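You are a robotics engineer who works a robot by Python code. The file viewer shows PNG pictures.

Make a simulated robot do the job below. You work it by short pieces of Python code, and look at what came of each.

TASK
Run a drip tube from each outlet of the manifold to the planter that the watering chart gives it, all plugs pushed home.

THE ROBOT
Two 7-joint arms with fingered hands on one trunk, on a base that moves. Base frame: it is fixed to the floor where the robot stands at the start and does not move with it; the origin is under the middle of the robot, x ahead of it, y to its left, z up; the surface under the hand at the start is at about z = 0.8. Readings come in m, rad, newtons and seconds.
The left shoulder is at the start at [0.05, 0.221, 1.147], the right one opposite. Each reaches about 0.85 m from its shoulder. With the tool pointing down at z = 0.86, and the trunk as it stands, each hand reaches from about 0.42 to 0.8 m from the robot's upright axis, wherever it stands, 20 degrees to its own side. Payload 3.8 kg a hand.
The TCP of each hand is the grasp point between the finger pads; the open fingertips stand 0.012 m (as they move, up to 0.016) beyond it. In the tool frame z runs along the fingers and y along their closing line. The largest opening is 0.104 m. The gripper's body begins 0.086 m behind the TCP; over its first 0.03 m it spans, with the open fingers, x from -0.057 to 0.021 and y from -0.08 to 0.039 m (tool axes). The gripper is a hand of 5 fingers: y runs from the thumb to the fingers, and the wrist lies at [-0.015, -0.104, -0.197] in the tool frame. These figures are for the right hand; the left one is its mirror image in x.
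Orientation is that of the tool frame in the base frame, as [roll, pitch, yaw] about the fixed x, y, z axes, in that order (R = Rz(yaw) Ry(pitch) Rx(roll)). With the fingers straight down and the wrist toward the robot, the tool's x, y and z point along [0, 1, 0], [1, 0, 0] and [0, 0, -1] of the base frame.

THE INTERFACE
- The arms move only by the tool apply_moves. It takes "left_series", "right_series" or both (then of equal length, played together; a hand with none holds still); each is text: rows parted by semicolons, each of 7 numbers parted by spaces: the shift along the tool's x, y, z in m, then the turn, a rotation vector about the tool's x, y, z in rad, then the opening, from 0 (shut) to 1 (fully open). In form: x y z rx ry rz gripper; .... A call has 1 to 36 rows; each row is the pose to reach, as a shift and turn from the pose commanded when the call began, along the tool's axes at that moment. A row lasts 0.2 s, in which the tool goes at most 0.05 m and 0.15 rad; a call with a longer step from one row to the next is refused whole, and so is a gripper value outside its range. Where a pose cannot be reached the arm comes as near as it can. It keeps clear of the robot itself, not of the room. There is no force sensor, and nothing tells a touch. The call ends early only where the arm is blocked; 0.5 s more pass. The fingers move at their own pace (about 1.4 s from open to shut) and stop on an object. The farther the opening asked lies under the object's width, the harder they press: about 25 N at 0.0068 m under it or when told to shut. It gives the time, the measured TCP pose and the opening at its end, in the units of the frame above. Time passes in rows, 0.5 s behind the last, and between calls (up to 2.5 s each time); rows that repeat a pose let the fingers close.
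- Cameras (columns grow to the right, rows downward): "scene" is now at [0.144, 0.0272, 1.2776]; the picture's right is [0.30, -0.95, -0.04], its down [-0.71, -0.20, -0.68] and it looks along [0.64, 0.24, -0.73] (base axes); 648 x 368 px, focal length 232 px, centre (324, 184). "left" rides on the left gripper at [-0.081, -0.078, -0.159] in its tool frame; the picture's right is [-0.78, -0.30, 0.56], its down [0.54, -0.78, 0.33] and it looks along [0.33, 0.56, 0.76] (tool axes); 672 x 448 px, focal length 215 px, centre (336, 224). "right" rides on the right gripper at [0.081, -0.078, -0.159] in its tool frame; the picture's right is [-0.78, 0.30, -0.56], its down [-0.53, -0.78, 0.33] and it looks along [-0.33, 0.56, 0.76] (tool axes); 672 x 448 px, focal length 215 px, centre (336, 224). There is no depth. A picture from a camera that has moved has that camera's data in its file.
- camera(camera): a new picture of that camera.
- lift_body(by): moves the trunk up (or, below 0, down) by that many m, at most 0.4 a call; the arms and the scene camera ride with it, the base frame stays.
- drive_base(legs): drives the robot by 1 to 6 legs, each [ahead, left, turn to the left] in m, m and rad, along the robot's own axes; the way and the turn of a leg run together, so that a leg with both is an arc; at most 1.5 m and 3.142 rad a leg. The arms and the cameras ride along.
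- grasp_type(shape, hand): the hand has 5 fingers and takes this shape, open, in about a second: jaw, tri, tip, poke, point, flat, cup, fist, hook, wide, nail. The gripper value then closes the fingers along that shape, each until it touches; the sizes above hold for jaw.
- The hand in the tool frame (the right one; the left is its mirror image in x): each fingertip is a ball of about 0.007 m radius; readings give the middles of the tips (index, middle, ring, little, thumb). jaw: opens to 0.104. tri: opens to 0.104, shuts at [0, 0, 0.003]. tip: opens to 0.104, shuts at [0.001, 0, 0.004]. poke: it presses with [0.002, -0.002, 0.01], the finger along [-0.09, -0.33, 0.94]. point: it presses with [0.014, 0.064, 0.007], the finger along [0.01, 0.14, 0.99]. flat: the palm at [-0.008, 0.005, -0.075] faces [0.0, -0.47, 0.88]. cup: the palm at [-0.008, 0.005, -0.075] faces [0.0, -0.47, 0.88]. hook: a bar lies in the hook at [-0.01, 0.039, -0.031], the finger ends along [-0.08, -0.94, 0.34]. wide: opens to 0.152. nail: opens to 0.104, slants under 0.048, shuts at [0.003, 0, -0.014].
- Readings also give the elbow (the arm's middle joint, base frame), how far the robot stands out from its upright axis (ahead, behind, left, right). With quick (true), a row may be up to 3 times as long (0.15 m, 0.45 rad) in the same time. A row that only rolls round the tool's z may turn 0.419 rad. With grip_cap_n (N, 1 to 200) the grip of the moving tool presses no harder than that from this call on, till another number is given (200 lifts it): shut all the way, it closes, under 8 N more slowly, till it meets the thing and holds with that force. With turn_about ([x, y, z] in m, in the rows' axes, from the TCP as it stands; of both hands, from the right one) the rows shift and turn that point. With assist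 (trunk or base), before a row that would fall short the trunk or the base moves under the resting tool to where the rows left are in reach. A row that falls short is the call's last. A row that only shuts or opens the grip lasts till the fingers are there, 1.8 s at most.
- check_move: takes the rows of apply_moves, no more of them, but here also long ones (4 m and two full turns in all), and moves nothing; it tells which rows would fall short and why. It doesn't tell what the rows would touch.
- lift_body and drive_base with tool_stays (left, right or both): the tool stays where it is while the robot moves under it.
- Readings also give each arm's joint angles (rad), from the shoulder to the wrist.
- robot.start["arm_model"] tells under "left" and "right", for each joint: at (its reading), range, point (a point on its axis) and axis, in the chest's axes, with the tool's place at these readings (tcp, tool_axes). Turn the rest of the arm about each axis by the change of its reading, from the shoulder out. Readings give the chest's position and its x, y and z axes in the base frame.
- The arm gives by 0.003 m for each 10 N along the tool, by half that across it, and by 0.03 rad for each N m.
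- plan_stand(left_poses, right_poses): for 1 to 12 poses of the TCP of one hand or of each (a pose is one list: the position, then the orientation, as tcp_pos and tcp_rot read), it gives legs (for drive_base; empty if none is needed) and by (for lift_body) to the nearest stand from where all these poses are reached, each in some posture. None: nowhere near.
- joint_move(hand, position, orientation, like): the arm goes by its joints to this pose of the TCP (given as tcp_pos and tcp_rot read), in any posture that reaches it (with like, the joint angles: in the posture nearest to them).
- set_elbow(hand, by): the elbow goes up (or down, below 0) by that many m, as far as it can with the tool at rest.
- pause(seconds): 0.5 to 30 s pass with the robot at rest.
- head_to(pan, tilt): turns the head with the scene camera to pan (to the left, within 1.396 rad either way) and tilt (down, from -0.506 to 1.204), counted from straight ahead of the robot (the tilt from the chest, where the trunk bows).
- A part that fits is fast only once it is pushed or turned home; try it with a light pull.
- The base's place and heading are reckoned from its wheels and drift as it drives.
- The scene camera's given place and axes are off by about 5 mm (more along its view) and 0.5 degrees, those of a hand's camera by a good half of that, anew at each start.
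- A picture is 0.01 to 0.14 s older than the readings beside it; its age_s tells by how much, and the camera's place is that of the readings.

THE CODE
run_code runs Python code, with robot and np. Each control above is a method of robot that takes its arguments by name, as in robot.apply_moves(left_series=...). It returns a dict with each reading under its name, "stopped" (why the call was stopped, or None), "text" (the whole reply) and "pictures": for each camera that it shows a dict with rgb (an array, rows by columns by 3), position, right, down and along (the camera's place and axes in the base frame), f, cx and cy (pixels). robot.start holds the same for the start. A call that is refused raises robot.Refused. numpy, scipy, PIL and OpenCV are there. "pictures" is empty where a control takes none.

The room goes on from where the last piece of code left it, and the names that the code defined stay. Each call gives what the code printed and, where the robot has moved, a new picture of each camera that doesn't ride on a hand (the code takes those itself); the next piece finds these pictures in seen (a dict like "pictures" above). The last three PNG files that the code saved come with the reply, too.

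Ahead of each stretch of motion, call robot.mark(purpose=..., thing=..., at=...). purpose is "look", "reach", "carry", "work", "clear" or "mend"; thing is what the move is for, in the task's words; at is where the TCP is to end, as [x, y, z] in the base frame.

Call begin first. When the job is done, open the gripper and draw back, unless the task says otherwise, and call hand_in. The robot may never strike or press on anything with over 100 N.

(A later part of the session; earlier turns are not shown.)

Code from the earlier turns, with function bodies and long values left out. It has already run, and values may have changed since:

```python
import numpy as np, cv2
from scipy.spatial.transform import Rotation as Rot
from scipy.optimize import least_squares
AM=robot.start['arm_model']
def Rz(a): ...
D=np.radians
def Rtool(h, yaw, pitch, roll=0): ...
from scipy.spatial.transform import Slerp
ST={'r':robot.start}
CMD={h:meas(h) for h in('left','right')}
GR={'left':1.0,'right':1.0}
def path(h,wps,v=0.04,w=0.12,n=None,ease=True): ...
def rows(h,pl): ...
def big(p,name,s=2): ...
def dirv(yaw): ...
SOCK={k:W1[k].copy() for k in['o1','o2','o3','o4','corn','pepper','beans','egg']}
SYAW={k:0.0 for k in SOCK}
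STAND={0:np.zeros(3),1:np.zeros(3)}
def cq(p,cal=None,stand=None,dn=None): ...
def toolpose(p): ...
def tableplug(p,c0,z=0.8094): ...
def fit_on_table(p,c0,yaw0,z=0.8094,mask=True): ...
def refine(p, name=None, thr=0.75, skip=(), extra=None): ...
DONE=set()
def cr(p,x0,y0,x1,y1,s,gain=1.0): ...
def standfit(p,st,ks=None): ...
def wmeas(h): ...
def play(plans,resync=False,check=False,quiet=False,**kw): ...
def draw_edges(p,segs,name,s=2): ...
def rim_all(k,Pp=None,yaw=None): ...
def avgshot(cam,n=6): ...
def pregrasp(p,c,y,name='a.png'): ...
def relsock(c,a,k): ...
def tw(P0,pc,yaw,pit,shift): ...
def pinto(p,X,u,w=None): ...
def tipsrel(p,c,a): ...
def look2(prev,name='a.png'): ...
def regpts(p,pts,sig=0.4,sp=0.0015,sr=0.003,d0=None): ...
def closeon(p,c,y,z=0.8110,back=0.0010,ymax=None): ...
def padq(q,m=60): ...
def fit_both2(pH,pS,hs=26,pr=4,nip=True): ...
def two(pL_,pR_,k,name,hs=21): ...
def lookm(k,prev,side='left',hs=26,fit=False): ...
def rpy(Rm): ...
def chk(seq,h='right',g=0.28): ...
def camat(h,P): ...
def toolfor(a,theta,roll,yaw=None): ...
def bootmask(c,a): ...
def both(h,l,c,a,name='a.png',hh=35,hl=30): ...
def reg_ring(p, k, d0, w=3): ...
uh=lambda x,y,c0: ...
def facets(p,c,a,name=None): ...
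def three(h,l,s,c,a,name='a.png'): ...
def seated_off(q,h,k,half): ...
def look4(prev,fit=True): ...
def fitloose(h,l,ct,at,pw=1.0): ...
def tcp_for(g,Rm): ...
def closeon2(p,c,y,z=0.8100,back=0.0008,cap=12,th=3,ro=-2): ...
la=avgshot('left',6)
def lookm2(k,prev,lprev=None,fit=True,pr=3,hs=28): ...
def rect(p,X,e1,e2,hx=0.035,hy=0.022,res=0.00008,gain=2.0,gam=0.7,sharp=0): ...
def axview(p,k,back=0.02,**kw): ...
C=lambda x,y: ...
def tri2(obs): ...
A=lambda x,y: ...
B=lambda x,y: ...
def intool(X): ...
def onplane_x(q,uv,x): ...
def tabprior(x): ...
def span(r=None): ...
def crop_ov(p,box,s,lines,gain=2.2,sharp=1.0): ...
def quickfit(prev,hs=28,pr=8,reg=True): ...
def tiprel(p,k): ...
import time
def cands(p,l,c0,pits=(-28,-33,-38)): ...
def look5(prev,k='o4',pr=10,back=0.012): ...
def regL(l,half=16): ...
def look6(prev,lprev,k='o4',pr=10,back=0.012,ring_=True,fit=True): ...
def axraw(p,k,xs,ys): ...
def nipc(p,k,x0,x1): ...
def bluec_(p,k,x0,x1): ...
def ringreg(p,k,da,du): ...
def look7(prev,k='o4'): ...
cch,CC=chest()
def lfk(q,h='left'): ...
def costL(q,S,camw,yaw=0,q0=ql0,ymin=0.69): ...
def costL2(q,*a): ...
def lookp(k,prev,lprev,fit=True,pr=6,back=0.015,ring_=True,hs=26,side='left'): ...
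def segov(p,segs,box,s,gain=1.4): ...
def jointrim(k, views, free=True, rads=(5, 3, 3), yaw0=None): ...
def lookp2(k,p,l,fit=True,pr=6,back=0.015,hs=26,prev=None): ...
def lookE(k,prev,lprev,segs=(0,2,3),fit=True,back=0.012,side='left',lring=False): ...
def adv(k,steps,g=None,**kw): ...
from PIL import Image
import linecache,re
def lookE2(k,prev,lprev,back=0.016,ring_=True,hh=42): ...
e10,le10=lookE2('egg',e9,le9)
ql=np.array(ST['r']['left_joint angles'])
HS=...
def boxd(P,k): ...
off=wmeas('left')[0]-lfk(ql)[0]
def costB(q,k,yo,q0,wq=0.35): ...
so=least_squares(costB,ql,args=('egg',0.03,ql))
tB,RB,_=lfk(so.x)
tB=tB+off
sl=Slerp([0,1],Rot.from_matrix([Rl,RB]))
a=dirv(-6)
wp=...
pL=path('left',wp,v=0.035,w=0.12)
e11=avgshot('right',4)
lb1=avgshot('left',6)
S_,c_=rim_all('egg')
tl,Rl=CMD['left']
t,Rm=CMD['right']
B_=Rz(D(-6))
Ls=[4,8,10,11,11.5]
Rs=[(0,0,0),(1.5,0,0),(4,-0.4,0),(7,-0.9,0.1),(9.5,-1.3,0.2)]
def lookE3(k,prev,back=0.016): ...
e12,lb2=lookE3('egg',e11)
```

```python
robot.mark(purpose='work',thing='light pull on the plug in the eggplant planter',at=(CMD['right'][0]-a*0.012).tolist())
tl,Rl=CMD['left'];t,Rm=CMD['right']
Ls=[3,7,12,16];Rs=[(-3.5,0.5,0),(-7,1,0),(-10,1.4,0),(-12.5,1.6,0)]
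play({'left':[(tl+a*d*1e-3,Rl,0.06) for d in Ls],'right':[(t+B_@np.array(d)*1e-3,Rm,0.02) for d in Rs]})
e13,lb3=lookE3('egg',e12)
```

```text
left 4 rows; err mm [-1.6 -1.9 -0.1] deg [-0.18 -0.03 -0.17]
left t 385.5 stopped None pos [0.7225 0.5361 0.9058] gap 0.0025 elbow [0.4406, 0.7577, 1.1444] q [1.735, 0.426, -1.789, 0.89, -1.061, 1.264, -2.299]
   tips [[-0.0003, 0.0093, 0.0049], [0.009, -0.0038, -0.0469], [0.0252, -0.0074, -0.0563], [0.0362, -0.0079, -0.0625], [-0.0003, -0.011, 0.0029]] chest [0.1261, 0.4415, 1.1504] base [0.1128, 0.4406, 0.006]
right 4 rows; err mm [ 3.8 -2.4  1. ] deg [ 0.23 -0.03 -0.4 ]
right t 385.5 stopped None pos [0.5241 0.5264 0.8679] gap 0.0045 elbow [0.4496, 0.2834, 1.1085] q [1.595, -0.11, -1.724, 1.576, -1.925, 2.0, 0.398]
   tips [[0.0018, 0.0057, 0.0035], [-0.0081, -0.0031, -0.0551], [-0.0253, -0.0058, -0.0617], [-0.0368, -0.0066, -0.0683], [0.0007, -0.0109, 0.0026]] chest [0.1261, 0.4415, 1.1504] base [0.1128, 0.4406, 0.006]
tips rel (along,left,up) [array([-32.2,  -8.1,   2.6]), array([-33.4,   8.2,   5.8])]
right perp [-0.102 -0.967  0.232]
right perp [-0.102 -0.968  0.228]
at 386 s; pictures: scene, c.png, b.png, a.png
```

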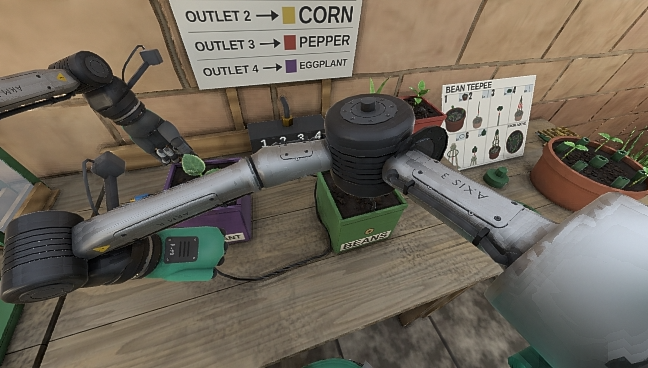

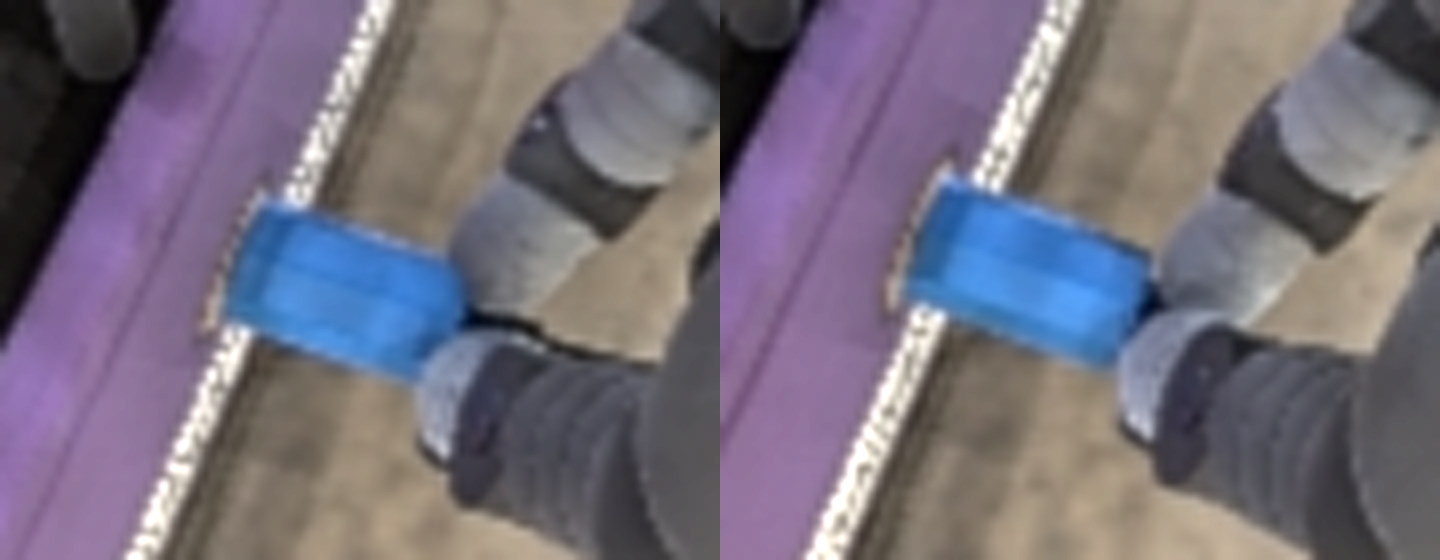

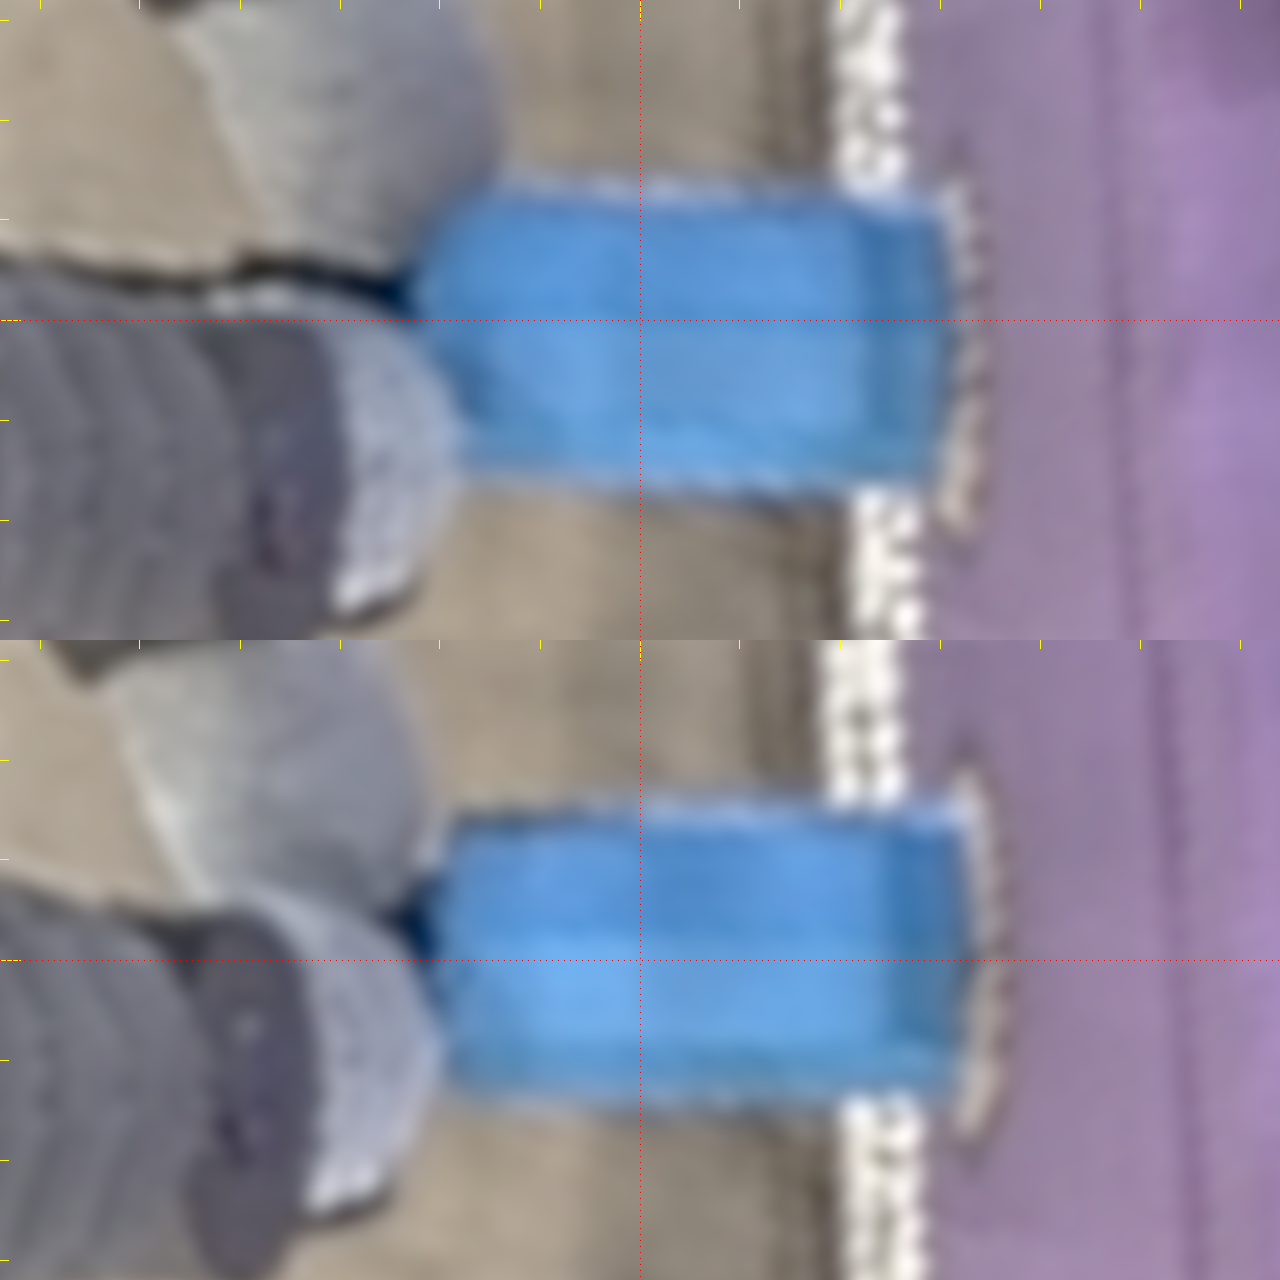

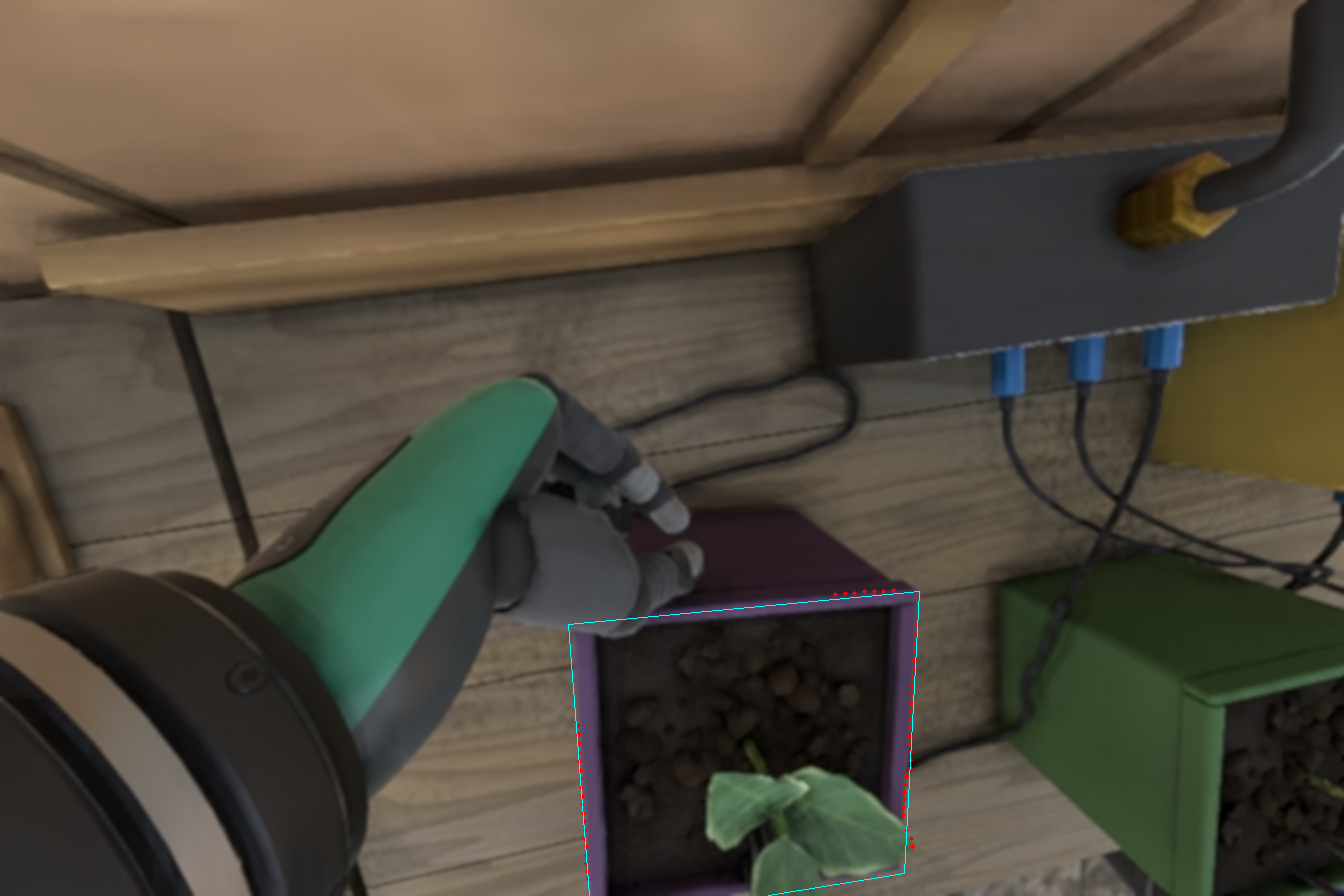

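```python
DONE.add('egg')
print(ST['r']['text'][:2500])
print(cq(la)['position'],la['st']['left_joint angles'])
```

```text
t: 385.5
left_tcp_pos: [0.7225, 0.5361, 0.9058]
left_tcp_rot: [-2.314, 0.342, 2.088]
left_finger_gap: 0.0025
left_shape: tip
left_fingertips: [[-0.0003, 0.0093, 0.0049], [0.009, -0.0038, -0.0469], [0.0252, -0.0074, -0.0563], [0.0362, -0.0079, -0.0625], [-0.0003, -0.011, 0.0029]]
left_joint angles: [1.735, 0.426, -1.789, 0.89, -1.061, 1.264, -2.299]
left_elbow: [0.4406, 0.7577, 1.1444]
right_tcp_pos: [0.5241, 0.5264, 0.8679]
right_tcp_rot: [-2.945, -0.429, -0.195]
right_finger_gap: 0.0045
right_shape: tip
right_fingertips: [[0.0018, 0.0057, 0.0035], [-0.0081, -0.0031, -0.0551], [-0.0253, -0.0058, -0.0617], [-0.0368, -0.0066, -0.0683], [0.0007, -0.0109, 0.0026]]
right_joint angles: [1.595, -0.11, -1.724, 1.576, -1.925, 2.0, 0.398]
right_elbow: [0.4496, 0.2834, 1.1085]
left joints allow a turn about the tool's z of: [0.524, -0.524]
right joints allow a turn about the tool's z of: [3.316, -2.269]
trunk travel left (down, up): [-0.223, 0.233]
robot x, y, heading: [0.1128, 0.4406, 0.006]
stands out: [0.693, 0.37, 0.386, 0.345]
chest position: [0.1261, 0.4415, 1.1504]
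chest axes: [[0.9896, 0.008, -0.1439], [-0.008, 1.0, 0.0], [0.1439, 0.0012, 0.9896]]
head pan, tilt: [-0.349, 0.688]
[0.67966529 0.6578259  1.16787696] [1.918, 0.887, -1.768, 1.3, -1.246, 1.079, -2.882]
at 386 s; pictures: none, as the robot has not moved
```

```python
cch2=cch.copy()
rgR=np.array(AM['right']['range'])
def solveR(t,Rm,q0,h='right',ez=1.14):
    rr=np.array(AM[h]['range'])
    def f(q):
        a,b,js=lfk(q,h);return np.r_[(a-t)*200,Rot.from_matrix(b@Rm.T).as_rotvec()*60,(js[3][2]-ez)*2,0.03*(q-q0)]
    so=least_squares(f,np.clip(q0,rr[:,0]+1e-3,rr[:,1]-1e-3),bounds=(rr[:,0],rr[:,1]));a,b,js=lfk(so.x,h)
    return so.x,np.linalg.norm(a-t),js
qr=np.array(ST['r']['right_joint angles']);ql=np.array(ST['r']['left_joint angles'])
for sx,sy in ((0.085,0.66),(0.10,0.62)):
  cch=cch2+[sx-0.1126,sy-0.4406,0];print('stand',sx,sy);q=qr
  for nm,t_,R_ in (('up',[0.53,0.69,1.03],Rtool('right',55,3,0)),('D2',[0.736,0.6865,0.81],Rtool('right',95,3,-2)),('mid',[0.76,0.60,0.90],Rtool('right',20,10,0)),('o1',[0.755,0.376,0.858],Rtool('right',0,6,6)),('push',[0.745,0.376,0.858],Rtool('right',0,12,3)),('D1',[0.693,0.681,0.81],Rtool('right',95,3,-2))):
    q,e,js=solveR(np.array(t_),R_,q);print(nm,q.round(2),round(e*1000,1),'elbow',js[3].round(2),'j6',js[5].round(2))
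    if nm=='o1' and sx==0.085:jo1=js;To1=(np.array(t_),R_)
```

```text
stand 0.085 0.66
up [ 1.87  0.24 -1.46  1.86 -1.96  2.01 -1.02] 0.0 elbow [0.43 0.4  1.19] j6 [0.43 0.73 1.23]
D2 [ 1.76  0.15 -2.09  1.17 -2.05  0.75 -1.8 ] 0.0 elbow [0.43 0.42 1.14] j6 [0.63 0.65 1.  ]
mid [ 1.74  0.01 -1.82  0.82 -2.03  1.58 -1.  ] 0.0 elbow [0.43 0.47 1.14] j6 [0.68 0.68 1.09]
o1 [ 1.75  0.42 -1.94  0.89 -1.85  1.49 -1.  ] 0.0 elbow [0.42 0.35 1.14] j6 [0.72 0.46 1.06]
push [ 1.75  0.52 -1.92  1.12 -1.99  1.5  -0.81] 0.0 elbow [0.41 0.32 1.14] j6 [0.69 0.47 1.05]
D1 [ 1.76  0.27 -2.04  1.42 -2.21  0.86 -1.66] 0.0 elbow [0.43 0.39 1.14] j6 [0.58 0.65 1.  ]
stand 0.1 0.62
up [ 1.91  0.1  -1.49  1.78 -1.91  2.01 -0.96] 0.0 elbow [0.44 0.4  1.2 ] j6 [0.43 0.73 1.23]
D2 [ 1.76  0.06 -2.09  1.14 -2.05  0.79 -1.74] 0.0 elbow [0.45 0.41 1.14] j6 [0.63 0.65 1.  ]
mid [ 1.74 -0.09 -1.84  0.78 -2.    1.6  -0.96] 0.0 elbow [0.44 0.46 1.14] j6 [0.68 0.68 1.09]
o1 [ 1.74  0.41 -1.9   0.99 -1.87  1.56 -0.89] 0.0 elbow [0.44 0.31 1.14] j6 [0.72 0.46 1.06]
push [ 1.75  0.48 -1.9   1.19 -2.    1.57 -0.72] 0.0 elbow [0.43 0.29 1.14] j6 [0.69 0.47 1.05]
D1 [ 1.76  0.17 -2.04  1.39 -2.21  0.9  -1.59] 0.0 elbow [0.45 0.38 1.14] j6 [0.58 0.65 1.  ]
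at 386 s; pictures: none, as the robot has not moved
```

```python
cch=cch2.copy()
t,Rm=CMD['right'];t0=t+a*0.003
pR=[(t0,Rm,0.12),(t0,Rm,0.28)];CM=CMD['right'];G0=GR['right'];CMD['right']=(t0,Rm);GR['right']=0.28
pR+=path('right',[(t0+[-0.006,0,0.04],Rm),(np.array([0.52,0.505,0.975]),Rtool('right',28,10,0),0.6),(np.array([0.555,0.50,1.02]),Rtool('right',62,3,-2),0.9)],v=0.035,w=0.135);CMD['right']=CM;GR['right']=G0
tl,Rl=CMD['left']
Rlp=Rz(D(20))@Rl
pL=path('left',[(tl+[0.008,0.05,0.02],Rl),(np.array([0.68,0.69,0.985]),Rz(D(10))@Rl),(np.array([0.59,0.78,1.01]),Rlp,0.15)],n=len(pR))
print(len(pR),len(pL),[round(float((boxd(p+HS[:,:3]@R.T,'egg')-HS[:,3]).min()*1000)) for p,R,g in pL])
print(robot.check_move(left_series=rows('left',pL),right_series=rows('right',pR))['text'][:600])
```

```text
15 15 [12, 14, 14, 23, 41, 61, 82, 102, 120, 138, 154, 169, 183, 193, 197]
every row is in reach
left fingertips at the last pose, as now bent (base frame): [[0.6, 0.785, 0.999], [0.599, 0.822, 1.039], [0.589, 0.837, 1.041], [0.582, 0.848, 1.042], [0.586, 0.779, 1.015]]
right fingertips at the last pose, as now bent (base frame): [[0.564, 0.503, 1.018], [0.55, 0.496, 1.075], [0.54, 0.481, 1.082], [0.532, 0.472, 1.086], [0.552, 0.508, 1.017]]
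at 386 s; pictures: scene
```

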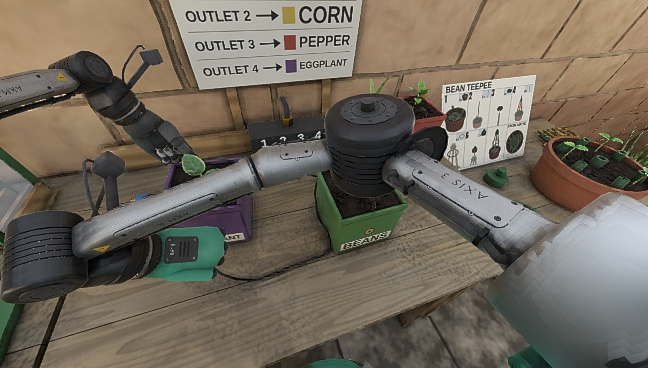

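```python
pR=[(p,R,min(g,0.5)) for p,R,g in pR]
robot.mark(purpose='clear',thing='plug in the eggplant planter',at=pR[-1][0].tolist())
play({'right':pR,'left':pL})
s=avgshot('scene',4);big(s,'a.png')
p=avgshot('right',2);big(p,'b.png')
```

```text
right 15 rows; err mm [ 0.5 -2.3 -0.6] deg [-0.14 -0.1  -0.42]
right t 389.1 stopped None pos [0.5587 0.503  1.0194] gap 0.0502 elbow [0.4295, 0.2094, 1.2769] q [2.196, 0.14, -1.78, 1.827, -1.738, 1.658, -0.991]
   tips [[0.0004, 0.0326, 0.0036], [-0.0084, -0.0046, -0.047], [-0.0251, -0.0075, -0.0559], [-0.0354, -0.0088, -0.0621], [0.0002, -0.0328, 0.0033]] chest [0.1245, 0.4417, 1.1515] base [0.1126, 0.4406, 0.006]
left 15 rows; err mm [-0.1 -0.8 -2. ] deg [-0.1  -0.36  0.02]
left t 389.1 stopped None pos [0.5933 0.7844 1.008 ] gap 0.0155 elbow [0.2502, 0.9417, 1.1691] q [2.023, 1.342, -1.78, 1.585, -1.183, 1.44, -2.08]
   tips [[-0.0004, 0.0151, 0.0038], [0.009, -0.0025, -0.0469], [0.0252, -0.0074, -0.0563], [0.0362, -0.0079, -0.0625], [-0.0004, -0.0163, 0.0033]] chest [0.1245, 0.4417, 1.1515] base [0.1126, 0.4406, 0.006]
at 389 s; pictures: scene, a.png, b.png
```

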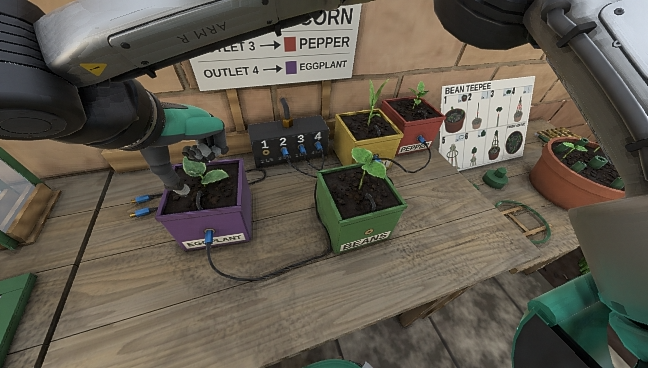

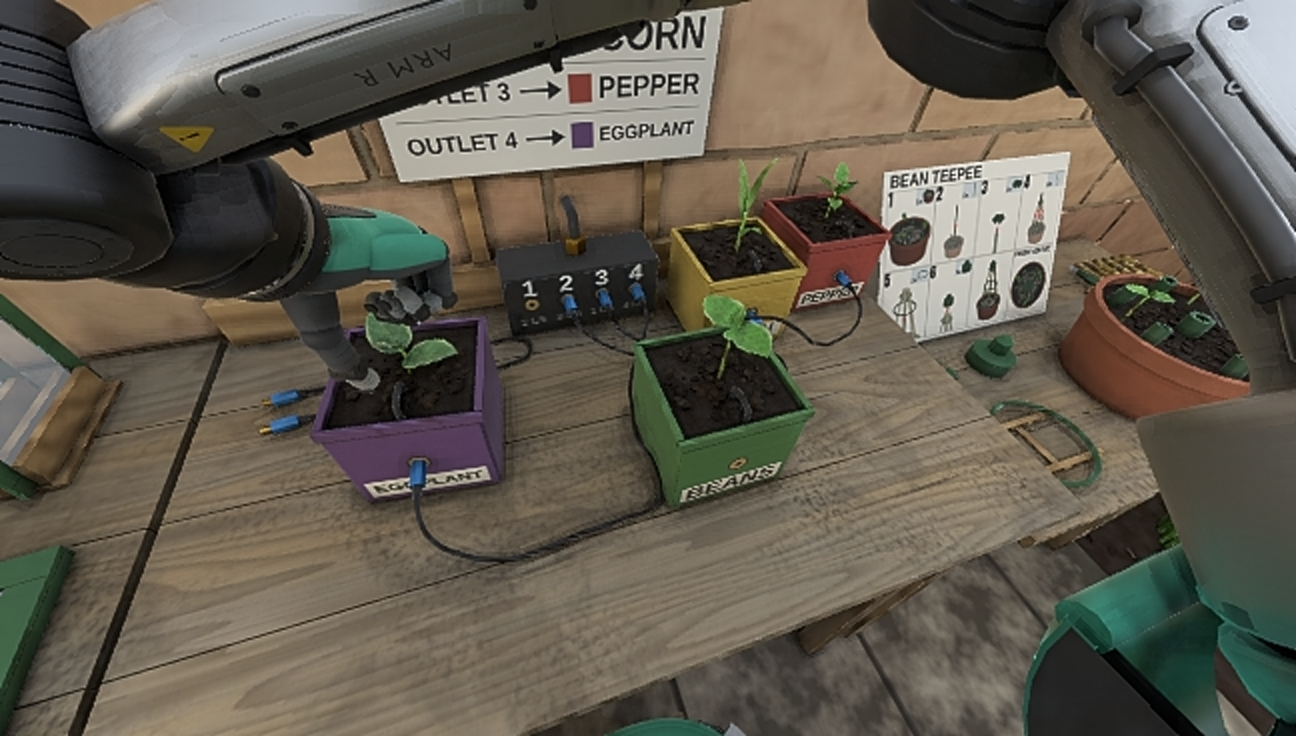

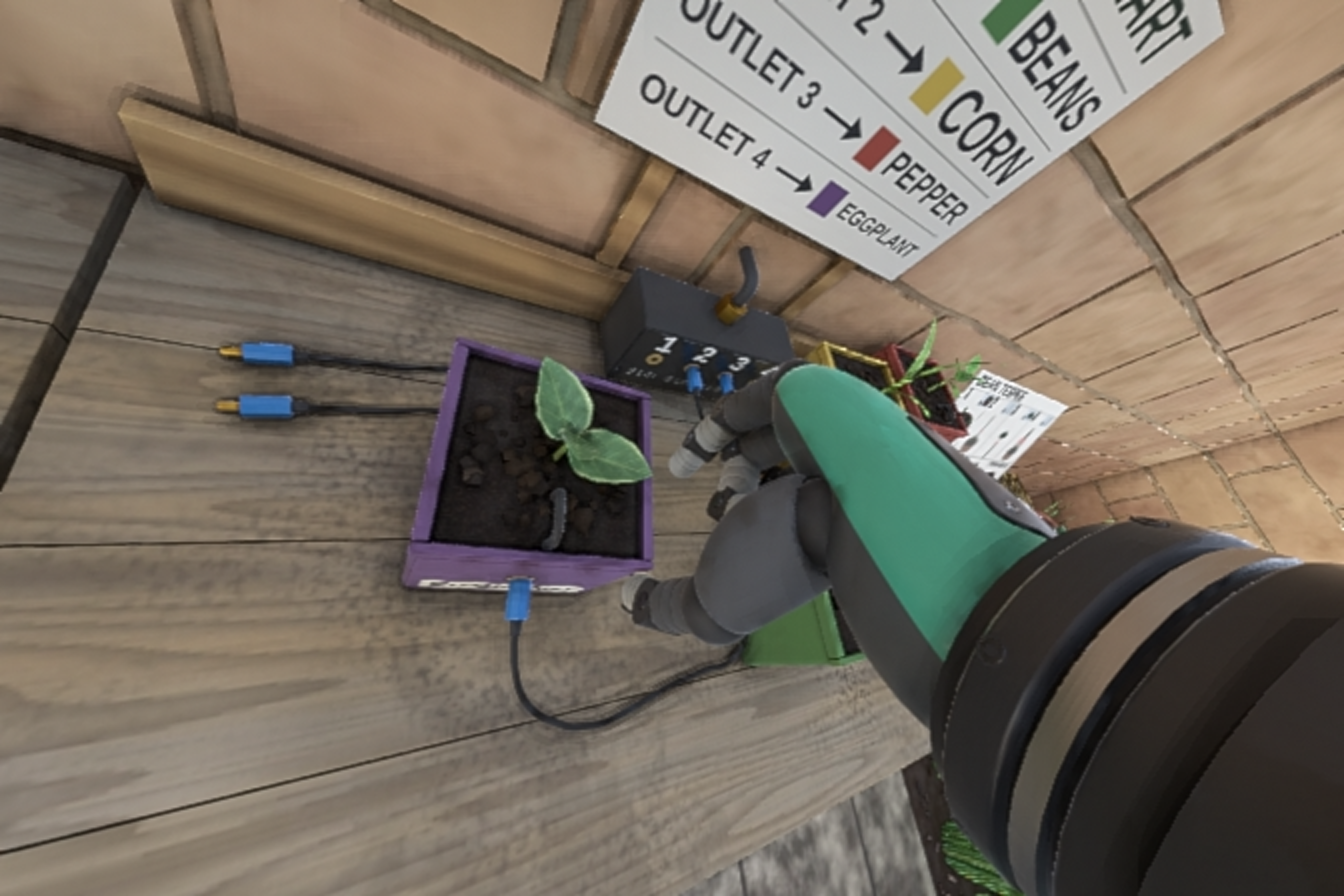

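```python
s2=s;p2=avgshot('right',4);p2['dn']=np.zeros(6);refine(s2);refine(p2)
for c0 in ([0.693,0.681,0.808],[0.736,0.6865,0.808]):
    print(tableplug(p2,np.array(c0),z=0.8082),fit_on_table(p2,np.array(c0),95,z=0.8082))
robot.mark(purpose='reach',thing='last drip tube, behind the eggplant planter',at=[0.736,0.6865,0.84])
r=robot.drive_base(legs=[[-0.028,0.015,0],[0,0.165,-0.006]]);ST['r']=r;print(r['stopped'],r['robot x, y, heading'])
cur_stand=3;STAND[3]=STAND[2].copy();time.sleep(2)
s=avgshot('scene',6);s['dn']=s2['dn'].copy();standfit(s,3);big(s,'a.png')
for h in ('left','right'):CMD[h]=wmeas(h);print(CMD[h][0])
```

```text
reg ['o1', 'beans'] dn [ 0.  -0.1  0.1  0.   0.1 -0.5] res px [-0.    0.07  0.01 -0.07]
reg ['o1'] dn [ 0.1  0.1  0.  -0.7  0.6  0.1] res px [0.04 0.05]
code22:50: RuntimeWarning: invalid value encountered in divide
  un=np.array([(w*(xx+.5)).sum(),(w*(yy+.5)).sum()])/w.sum();n=onz(q,*un,z)
Traceback (most recent call last):
  File "code24", line 37, in fit_on_table
    f=plugres(q,p['cam'],tipmask(p) if mask else [],c0,dirv(yaw0))
  File "code24", line 21, in plugres
    b0,n0=model(c_init,a_init)
          ~~~~~^^^^^^^^^^^^^^^
  File "code24", line 18, in model
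    b=0.5+0.5*erf(sdf_poly(projN(q,np.vstack([ring(c-a*LB/2,a,RB,16),ring(c+a*LB/2,a,RB,16)])),G)/sg/1.414)
                                              ~~~~^^^^^^^^^^^^^^^^^^
  File "code22", line 28, in ring
    return c+r*(np.cos(t)[:,None]*e1+np.sin(t)[:,None]*e2)
             ~^^~~~~~~~~~~~~~~~~~~~~~~~~~~~~~~~~~~~~~~~~~~
ValueError: operands could not be broadcast together with shapes (3,3) (16,3)
at 389 s; pictures: none, as the robot has not moved
```

```python
keys=sorted([k for k in linecache.cache if re.match(r'code\d+',k)],key=lambda s:int(s[4:]))
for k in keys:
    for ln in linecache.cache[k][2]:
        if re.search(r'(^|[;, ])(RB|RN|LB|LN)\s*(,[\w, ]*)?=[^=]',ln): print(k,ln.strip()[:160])
# which globals do helpers read that I reassigned in this context?
import types
names=set()
def co(c):
    for n in c.co_names:names.add(n)
    for k in c.co_consts:
        if isinstance(k,types.CodeType):co(k)
for n,f in list(globals().items()):
    if isinstance(f,types.FunctionType) and f.__code__.co_filename.startswith('code'):co(f.__code__)
print([n for n in ['a','P','S_','t','l','p','s','x','o','off','sl','wp','B_','Ls','Rs','HS','RP','jr','ql','qr','RB','Rl','Rp','tp','tB','f','k','idx','keys','lines','ims','tx','n','q','e','js','pin','want','G0','CM','nm','sx','sy','c0','yo','q0','so','c_','r'] if n in names])
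```

```text
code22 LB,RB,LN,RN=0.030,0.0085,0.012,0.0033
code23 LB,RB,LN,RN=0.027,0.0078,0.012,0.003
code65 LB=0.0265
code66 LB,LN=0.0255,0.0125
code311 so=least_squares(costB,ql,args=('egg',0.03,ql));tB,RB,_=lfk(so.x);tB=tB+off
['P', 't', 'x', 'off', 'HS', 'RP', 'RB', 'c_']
at 389 s; pictures: none, as the robot has not moved
```

```python
RBrace=RB;RB=0.0078
import dis
def gl(c):
    out={i.argval for i in dis.get_instructions(c) if i.opname=='LOAD_GLOBAL'}
    for k in c.co_consts:
        if isinstance(k,types.CodeType):out|=gl(k)
    return out
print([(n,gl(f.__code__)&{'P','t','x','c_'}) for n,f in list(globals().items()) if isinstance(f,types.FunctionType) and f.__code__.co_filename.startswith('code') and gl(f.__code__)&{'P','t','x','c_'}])
DD=[]
for c0 in ([0.693,0.681,0.808],[0.736,0.6865,0.808]):
    DD.append(fit_on_table(p2,np.array(c0),95,z=0.8082));print(DD[-1])
robot.mark(purpose='reach',thing='last drip tube, behind the eggplant planter',at=[0.736,0.6865,0.84])
r=robot.drive_base(legs=[[-0.028,0.015,0],[0,0.165,-0.006]]);ST['r']=r;print(r['stopped'],r['robot x, y, heading'])
cur_stand=3;STAND[3]=STAND[2].copy();time.sleep(2)
s=avgshot('scene',6);s['dn']=s2['dn'].copy();big(s,'a.png');standfit(s,3)
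for h in ('left','right'):CMD[h]=wmeas(h);print(CMD[h][0])
```

```text
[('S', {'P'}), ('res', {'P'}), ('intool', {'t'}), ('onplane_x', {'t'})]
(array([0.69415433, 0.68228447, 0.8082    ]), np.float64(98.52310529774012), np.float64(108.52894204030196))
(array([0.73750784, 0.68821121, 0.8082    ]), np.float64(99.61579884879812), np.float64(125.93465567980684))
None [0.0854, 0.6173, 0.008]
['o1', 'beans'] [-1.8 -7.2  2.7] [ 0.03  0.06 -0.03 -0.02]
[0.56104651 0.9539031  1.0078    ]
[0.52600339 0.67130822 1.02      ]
at 392 s; pictures: scene, a.png
```

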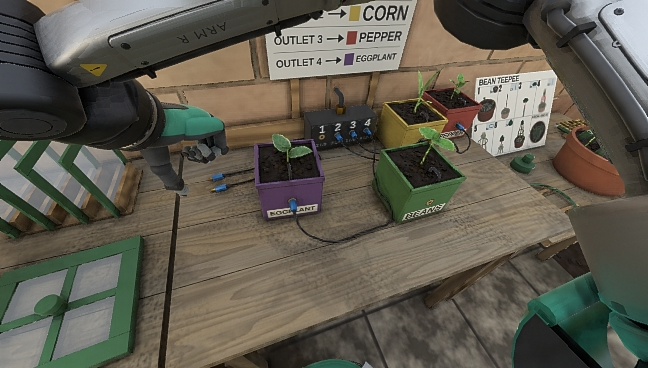

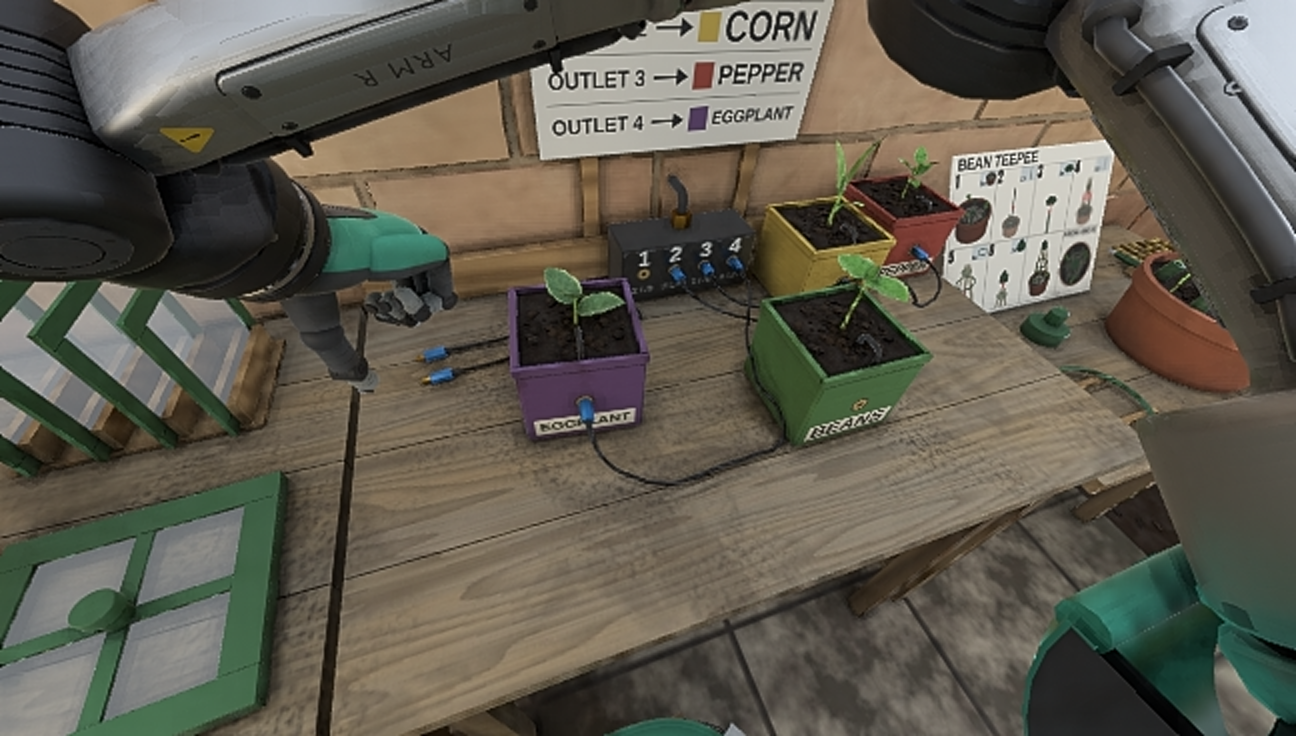

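```python
r=robot.grasp_type(shape='tri',hand='right');ST['r']=r;GR['right']=1.0
cD2,yD2=DD[1][0],DD[1][1];Rg=Rtool('right',yD2,3,-2);pin=cD2-0.001*dirv(yD2);pin[2]=0.8148
robot.mark(purpose='reach',thing='far plug of the last drip tube',at=pin.tolist())
pl=path('right',[(np.array([0.665,0.70,0.965]),Rtool('right',86,3,-2),0.55),(pin+[-0.005,0.002,0.065],Rg,0.3),(pin+[0,0,0.022],Rg,0.24)],v=0.038,w=0.135)
play({'right':pl},check=True)
time.sleep(2.5)
d1=avgshot('right',2);d1=avgshot('right',4);d1['dn']=np.zeros(6);big(d1,'a.png');c,y=pregrasp(d1,cD2,yD2,name='b.png')
ld1=avgshot('left',6);ld1['dn']=np.zeros(6);big(ld1,'c.png')
```

```text
right 11 rows; err mm [ 1.1 -1.7 -0.6] deg [0.01 0.2  0.25]
right t 395.2 stopped None pos [0.7424 0.6907 0.8362] gap 0.0253 elbow [0.4298, 0.4127, 1.132] q [1.696, 0.038, -1.955, 1.0, -1.977, 0.785, -2.019]
   tips [[0.0079, 0.0183, 0.0038], [-0.0086, 0.0178, 0.0034], [-0.0251, -0.0075, -0.0559], [-0.0364, -0.0072, -0.0622], [0.0012, -0.0165, 0.0022]] chest [0.0959, 0.6163, 1.1526] base [0.0854, 0.6169, 0.006]
tcp [0.7367 0.6853 0.8368] read [0.7424, 0.6907, 0.8362] plug [0.7367 0.6861 0.8082] 94.7 17.2 rel (fwd,left) 0.8 -0.0 tool yaw 100.0 tips z [np.float64(0.8341), np.float64(0.8335), np.float64(0.8342)]
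crop origin [266 218]
at 395 s; pictures: scene, a.png, b.png, c.png
```

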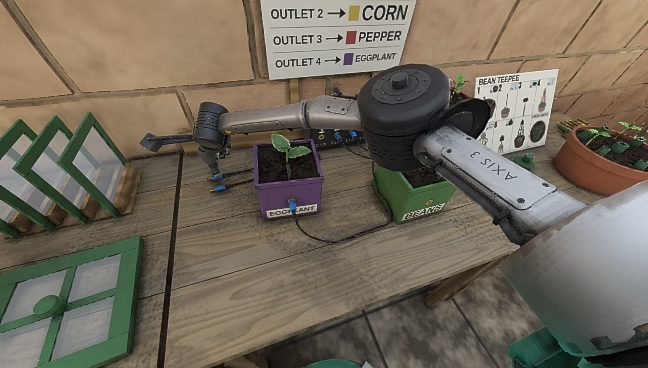

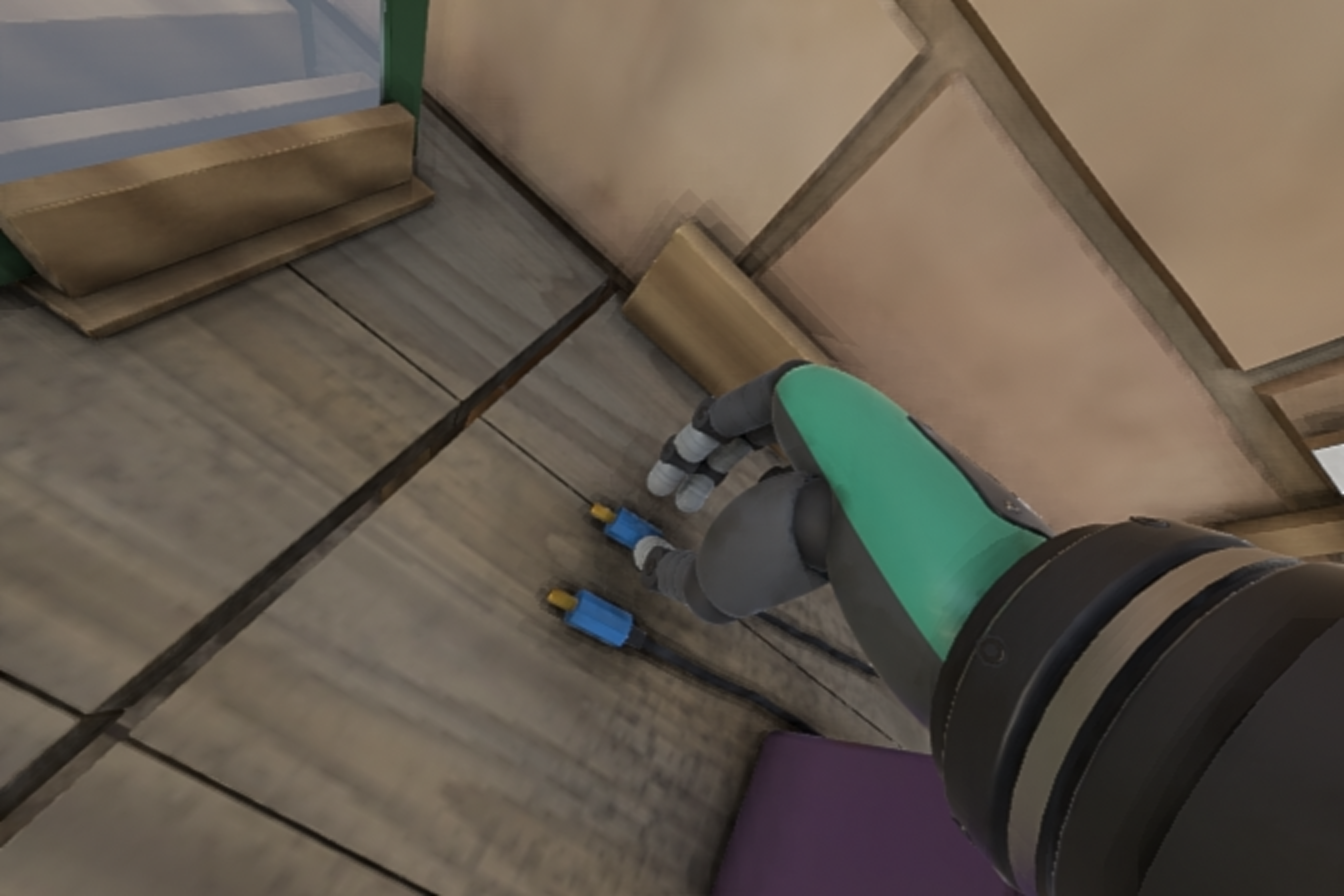

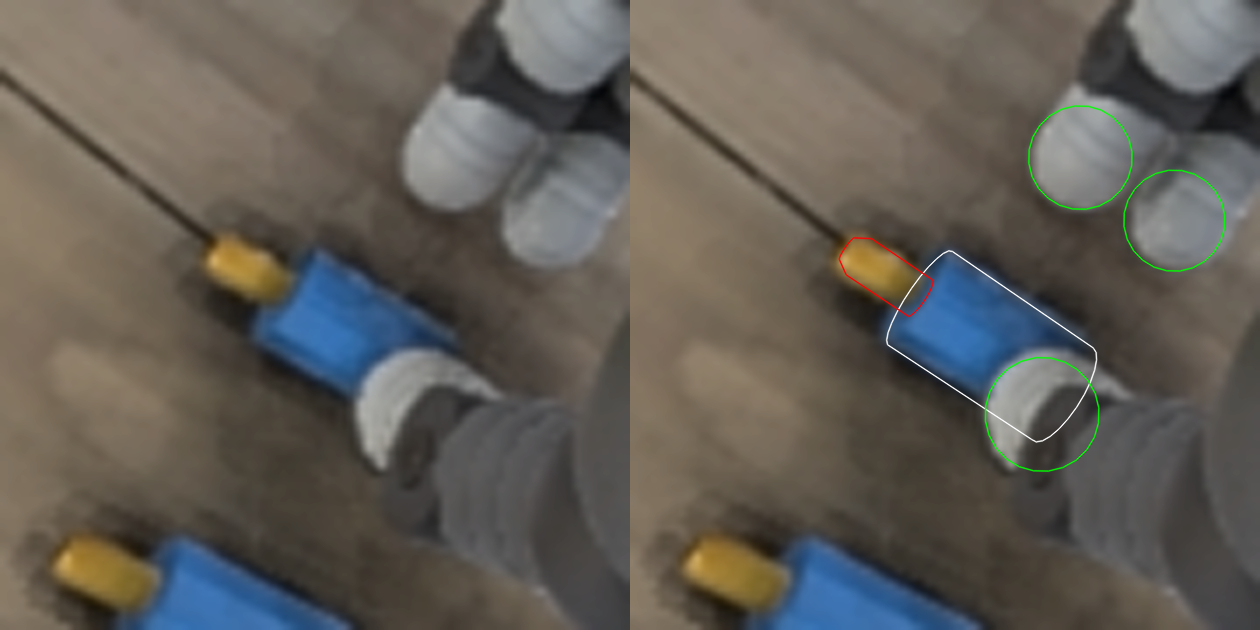

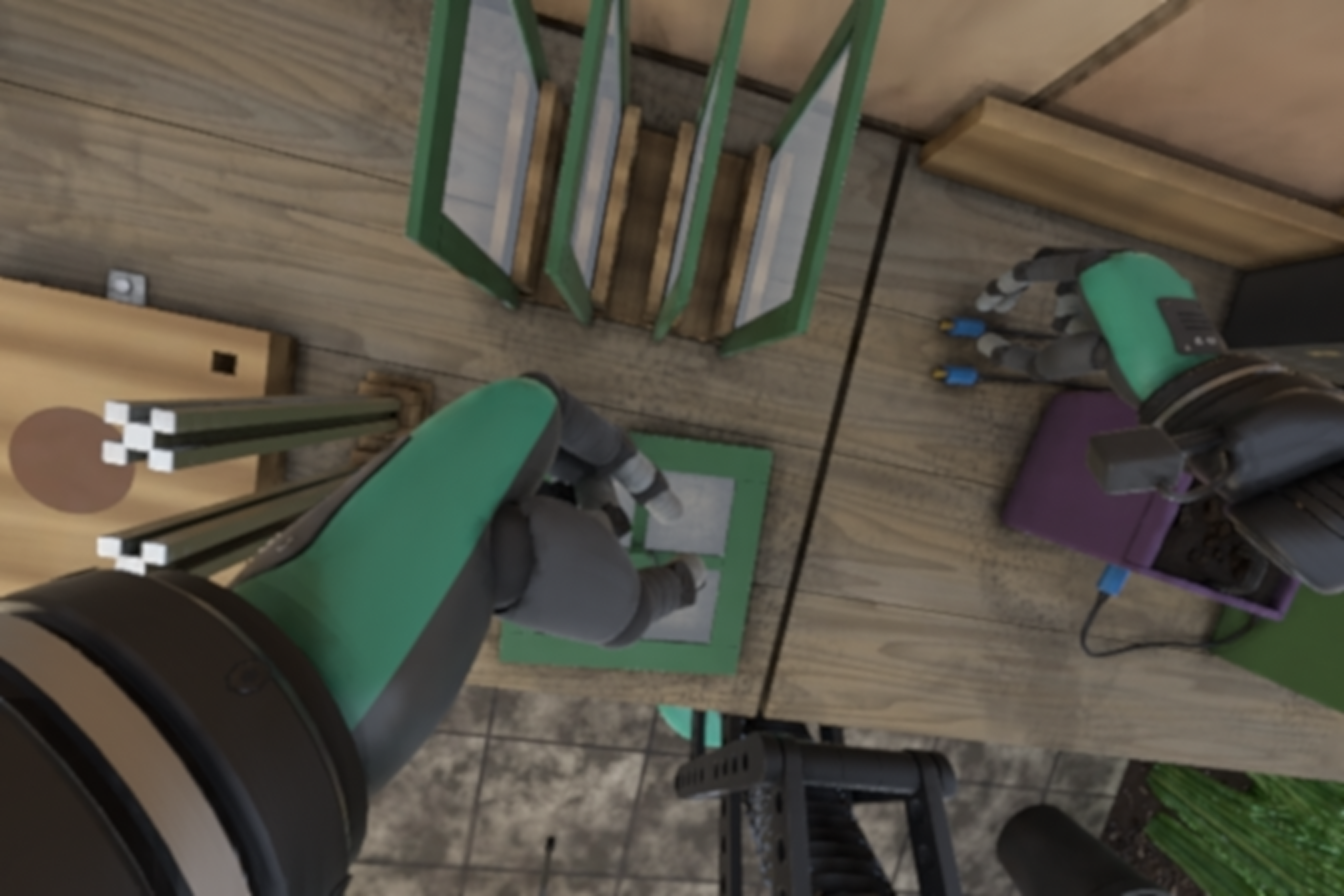

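```python
CMD['right']=toolpose(d1)
Rg=Rtool('right',y,3,-2);pin=c-0.001*dirv(y);pin[2]=0.8148
play({'right':path('right',[(pin,Rg,0.24)],v=0.008)},check=True)
time.sleep(2.5)
d2=avgshot('right',2);d2=avgshot('right',4);d2['dn']=np.zeros(6);c,y=pregrasp(d2,c,y)
ld2=avgshot('left',8);ld2['dn']=np.zeros(6);Image.fromarray(cr(ld2,450,130,550,200,10,1.4)).save('c.png')
```

```text
right 5 rows; err mm [ 0.2 -0.6  0.2] deg [-0.13  0.01 -0.06]
right t 396.7 stopped None pos [0.7406 0.6897 0.815 ] gap 0.0263 elbow [0.4261, 0.4245, 1.1198] q [1.66, -0.005, -1.984, 0.955, -2.037, 0.81, -1.89]
   tips [[0.0088, 0.0199, 0.0035], [-0.0088, 0.0202, 0.0037], [-0.0252, -0.0065, -0.0545], [-0.0364, -0.0072, -0.0622], [-0.0002, -0.0207, 0.0038]] chest [0.0959, 0.6163, 1.1526] base [0.0854, 0.6169, 0.006]
tcp [0.7365 0.6857 0.8159] read [0.7406, 0.6897, 0.815] plug [0.7372 0.6871 0.8082] 97.7 25.2 rel (fwd,left) 1.3 -0.9 tool yaw 94.7 tips z [np.float64(0.8136), np.float64(0.8125), np.float64(0.8113)]
crop origin [275 212]
at 397 s; pictures: scene, a.png, c.png
```

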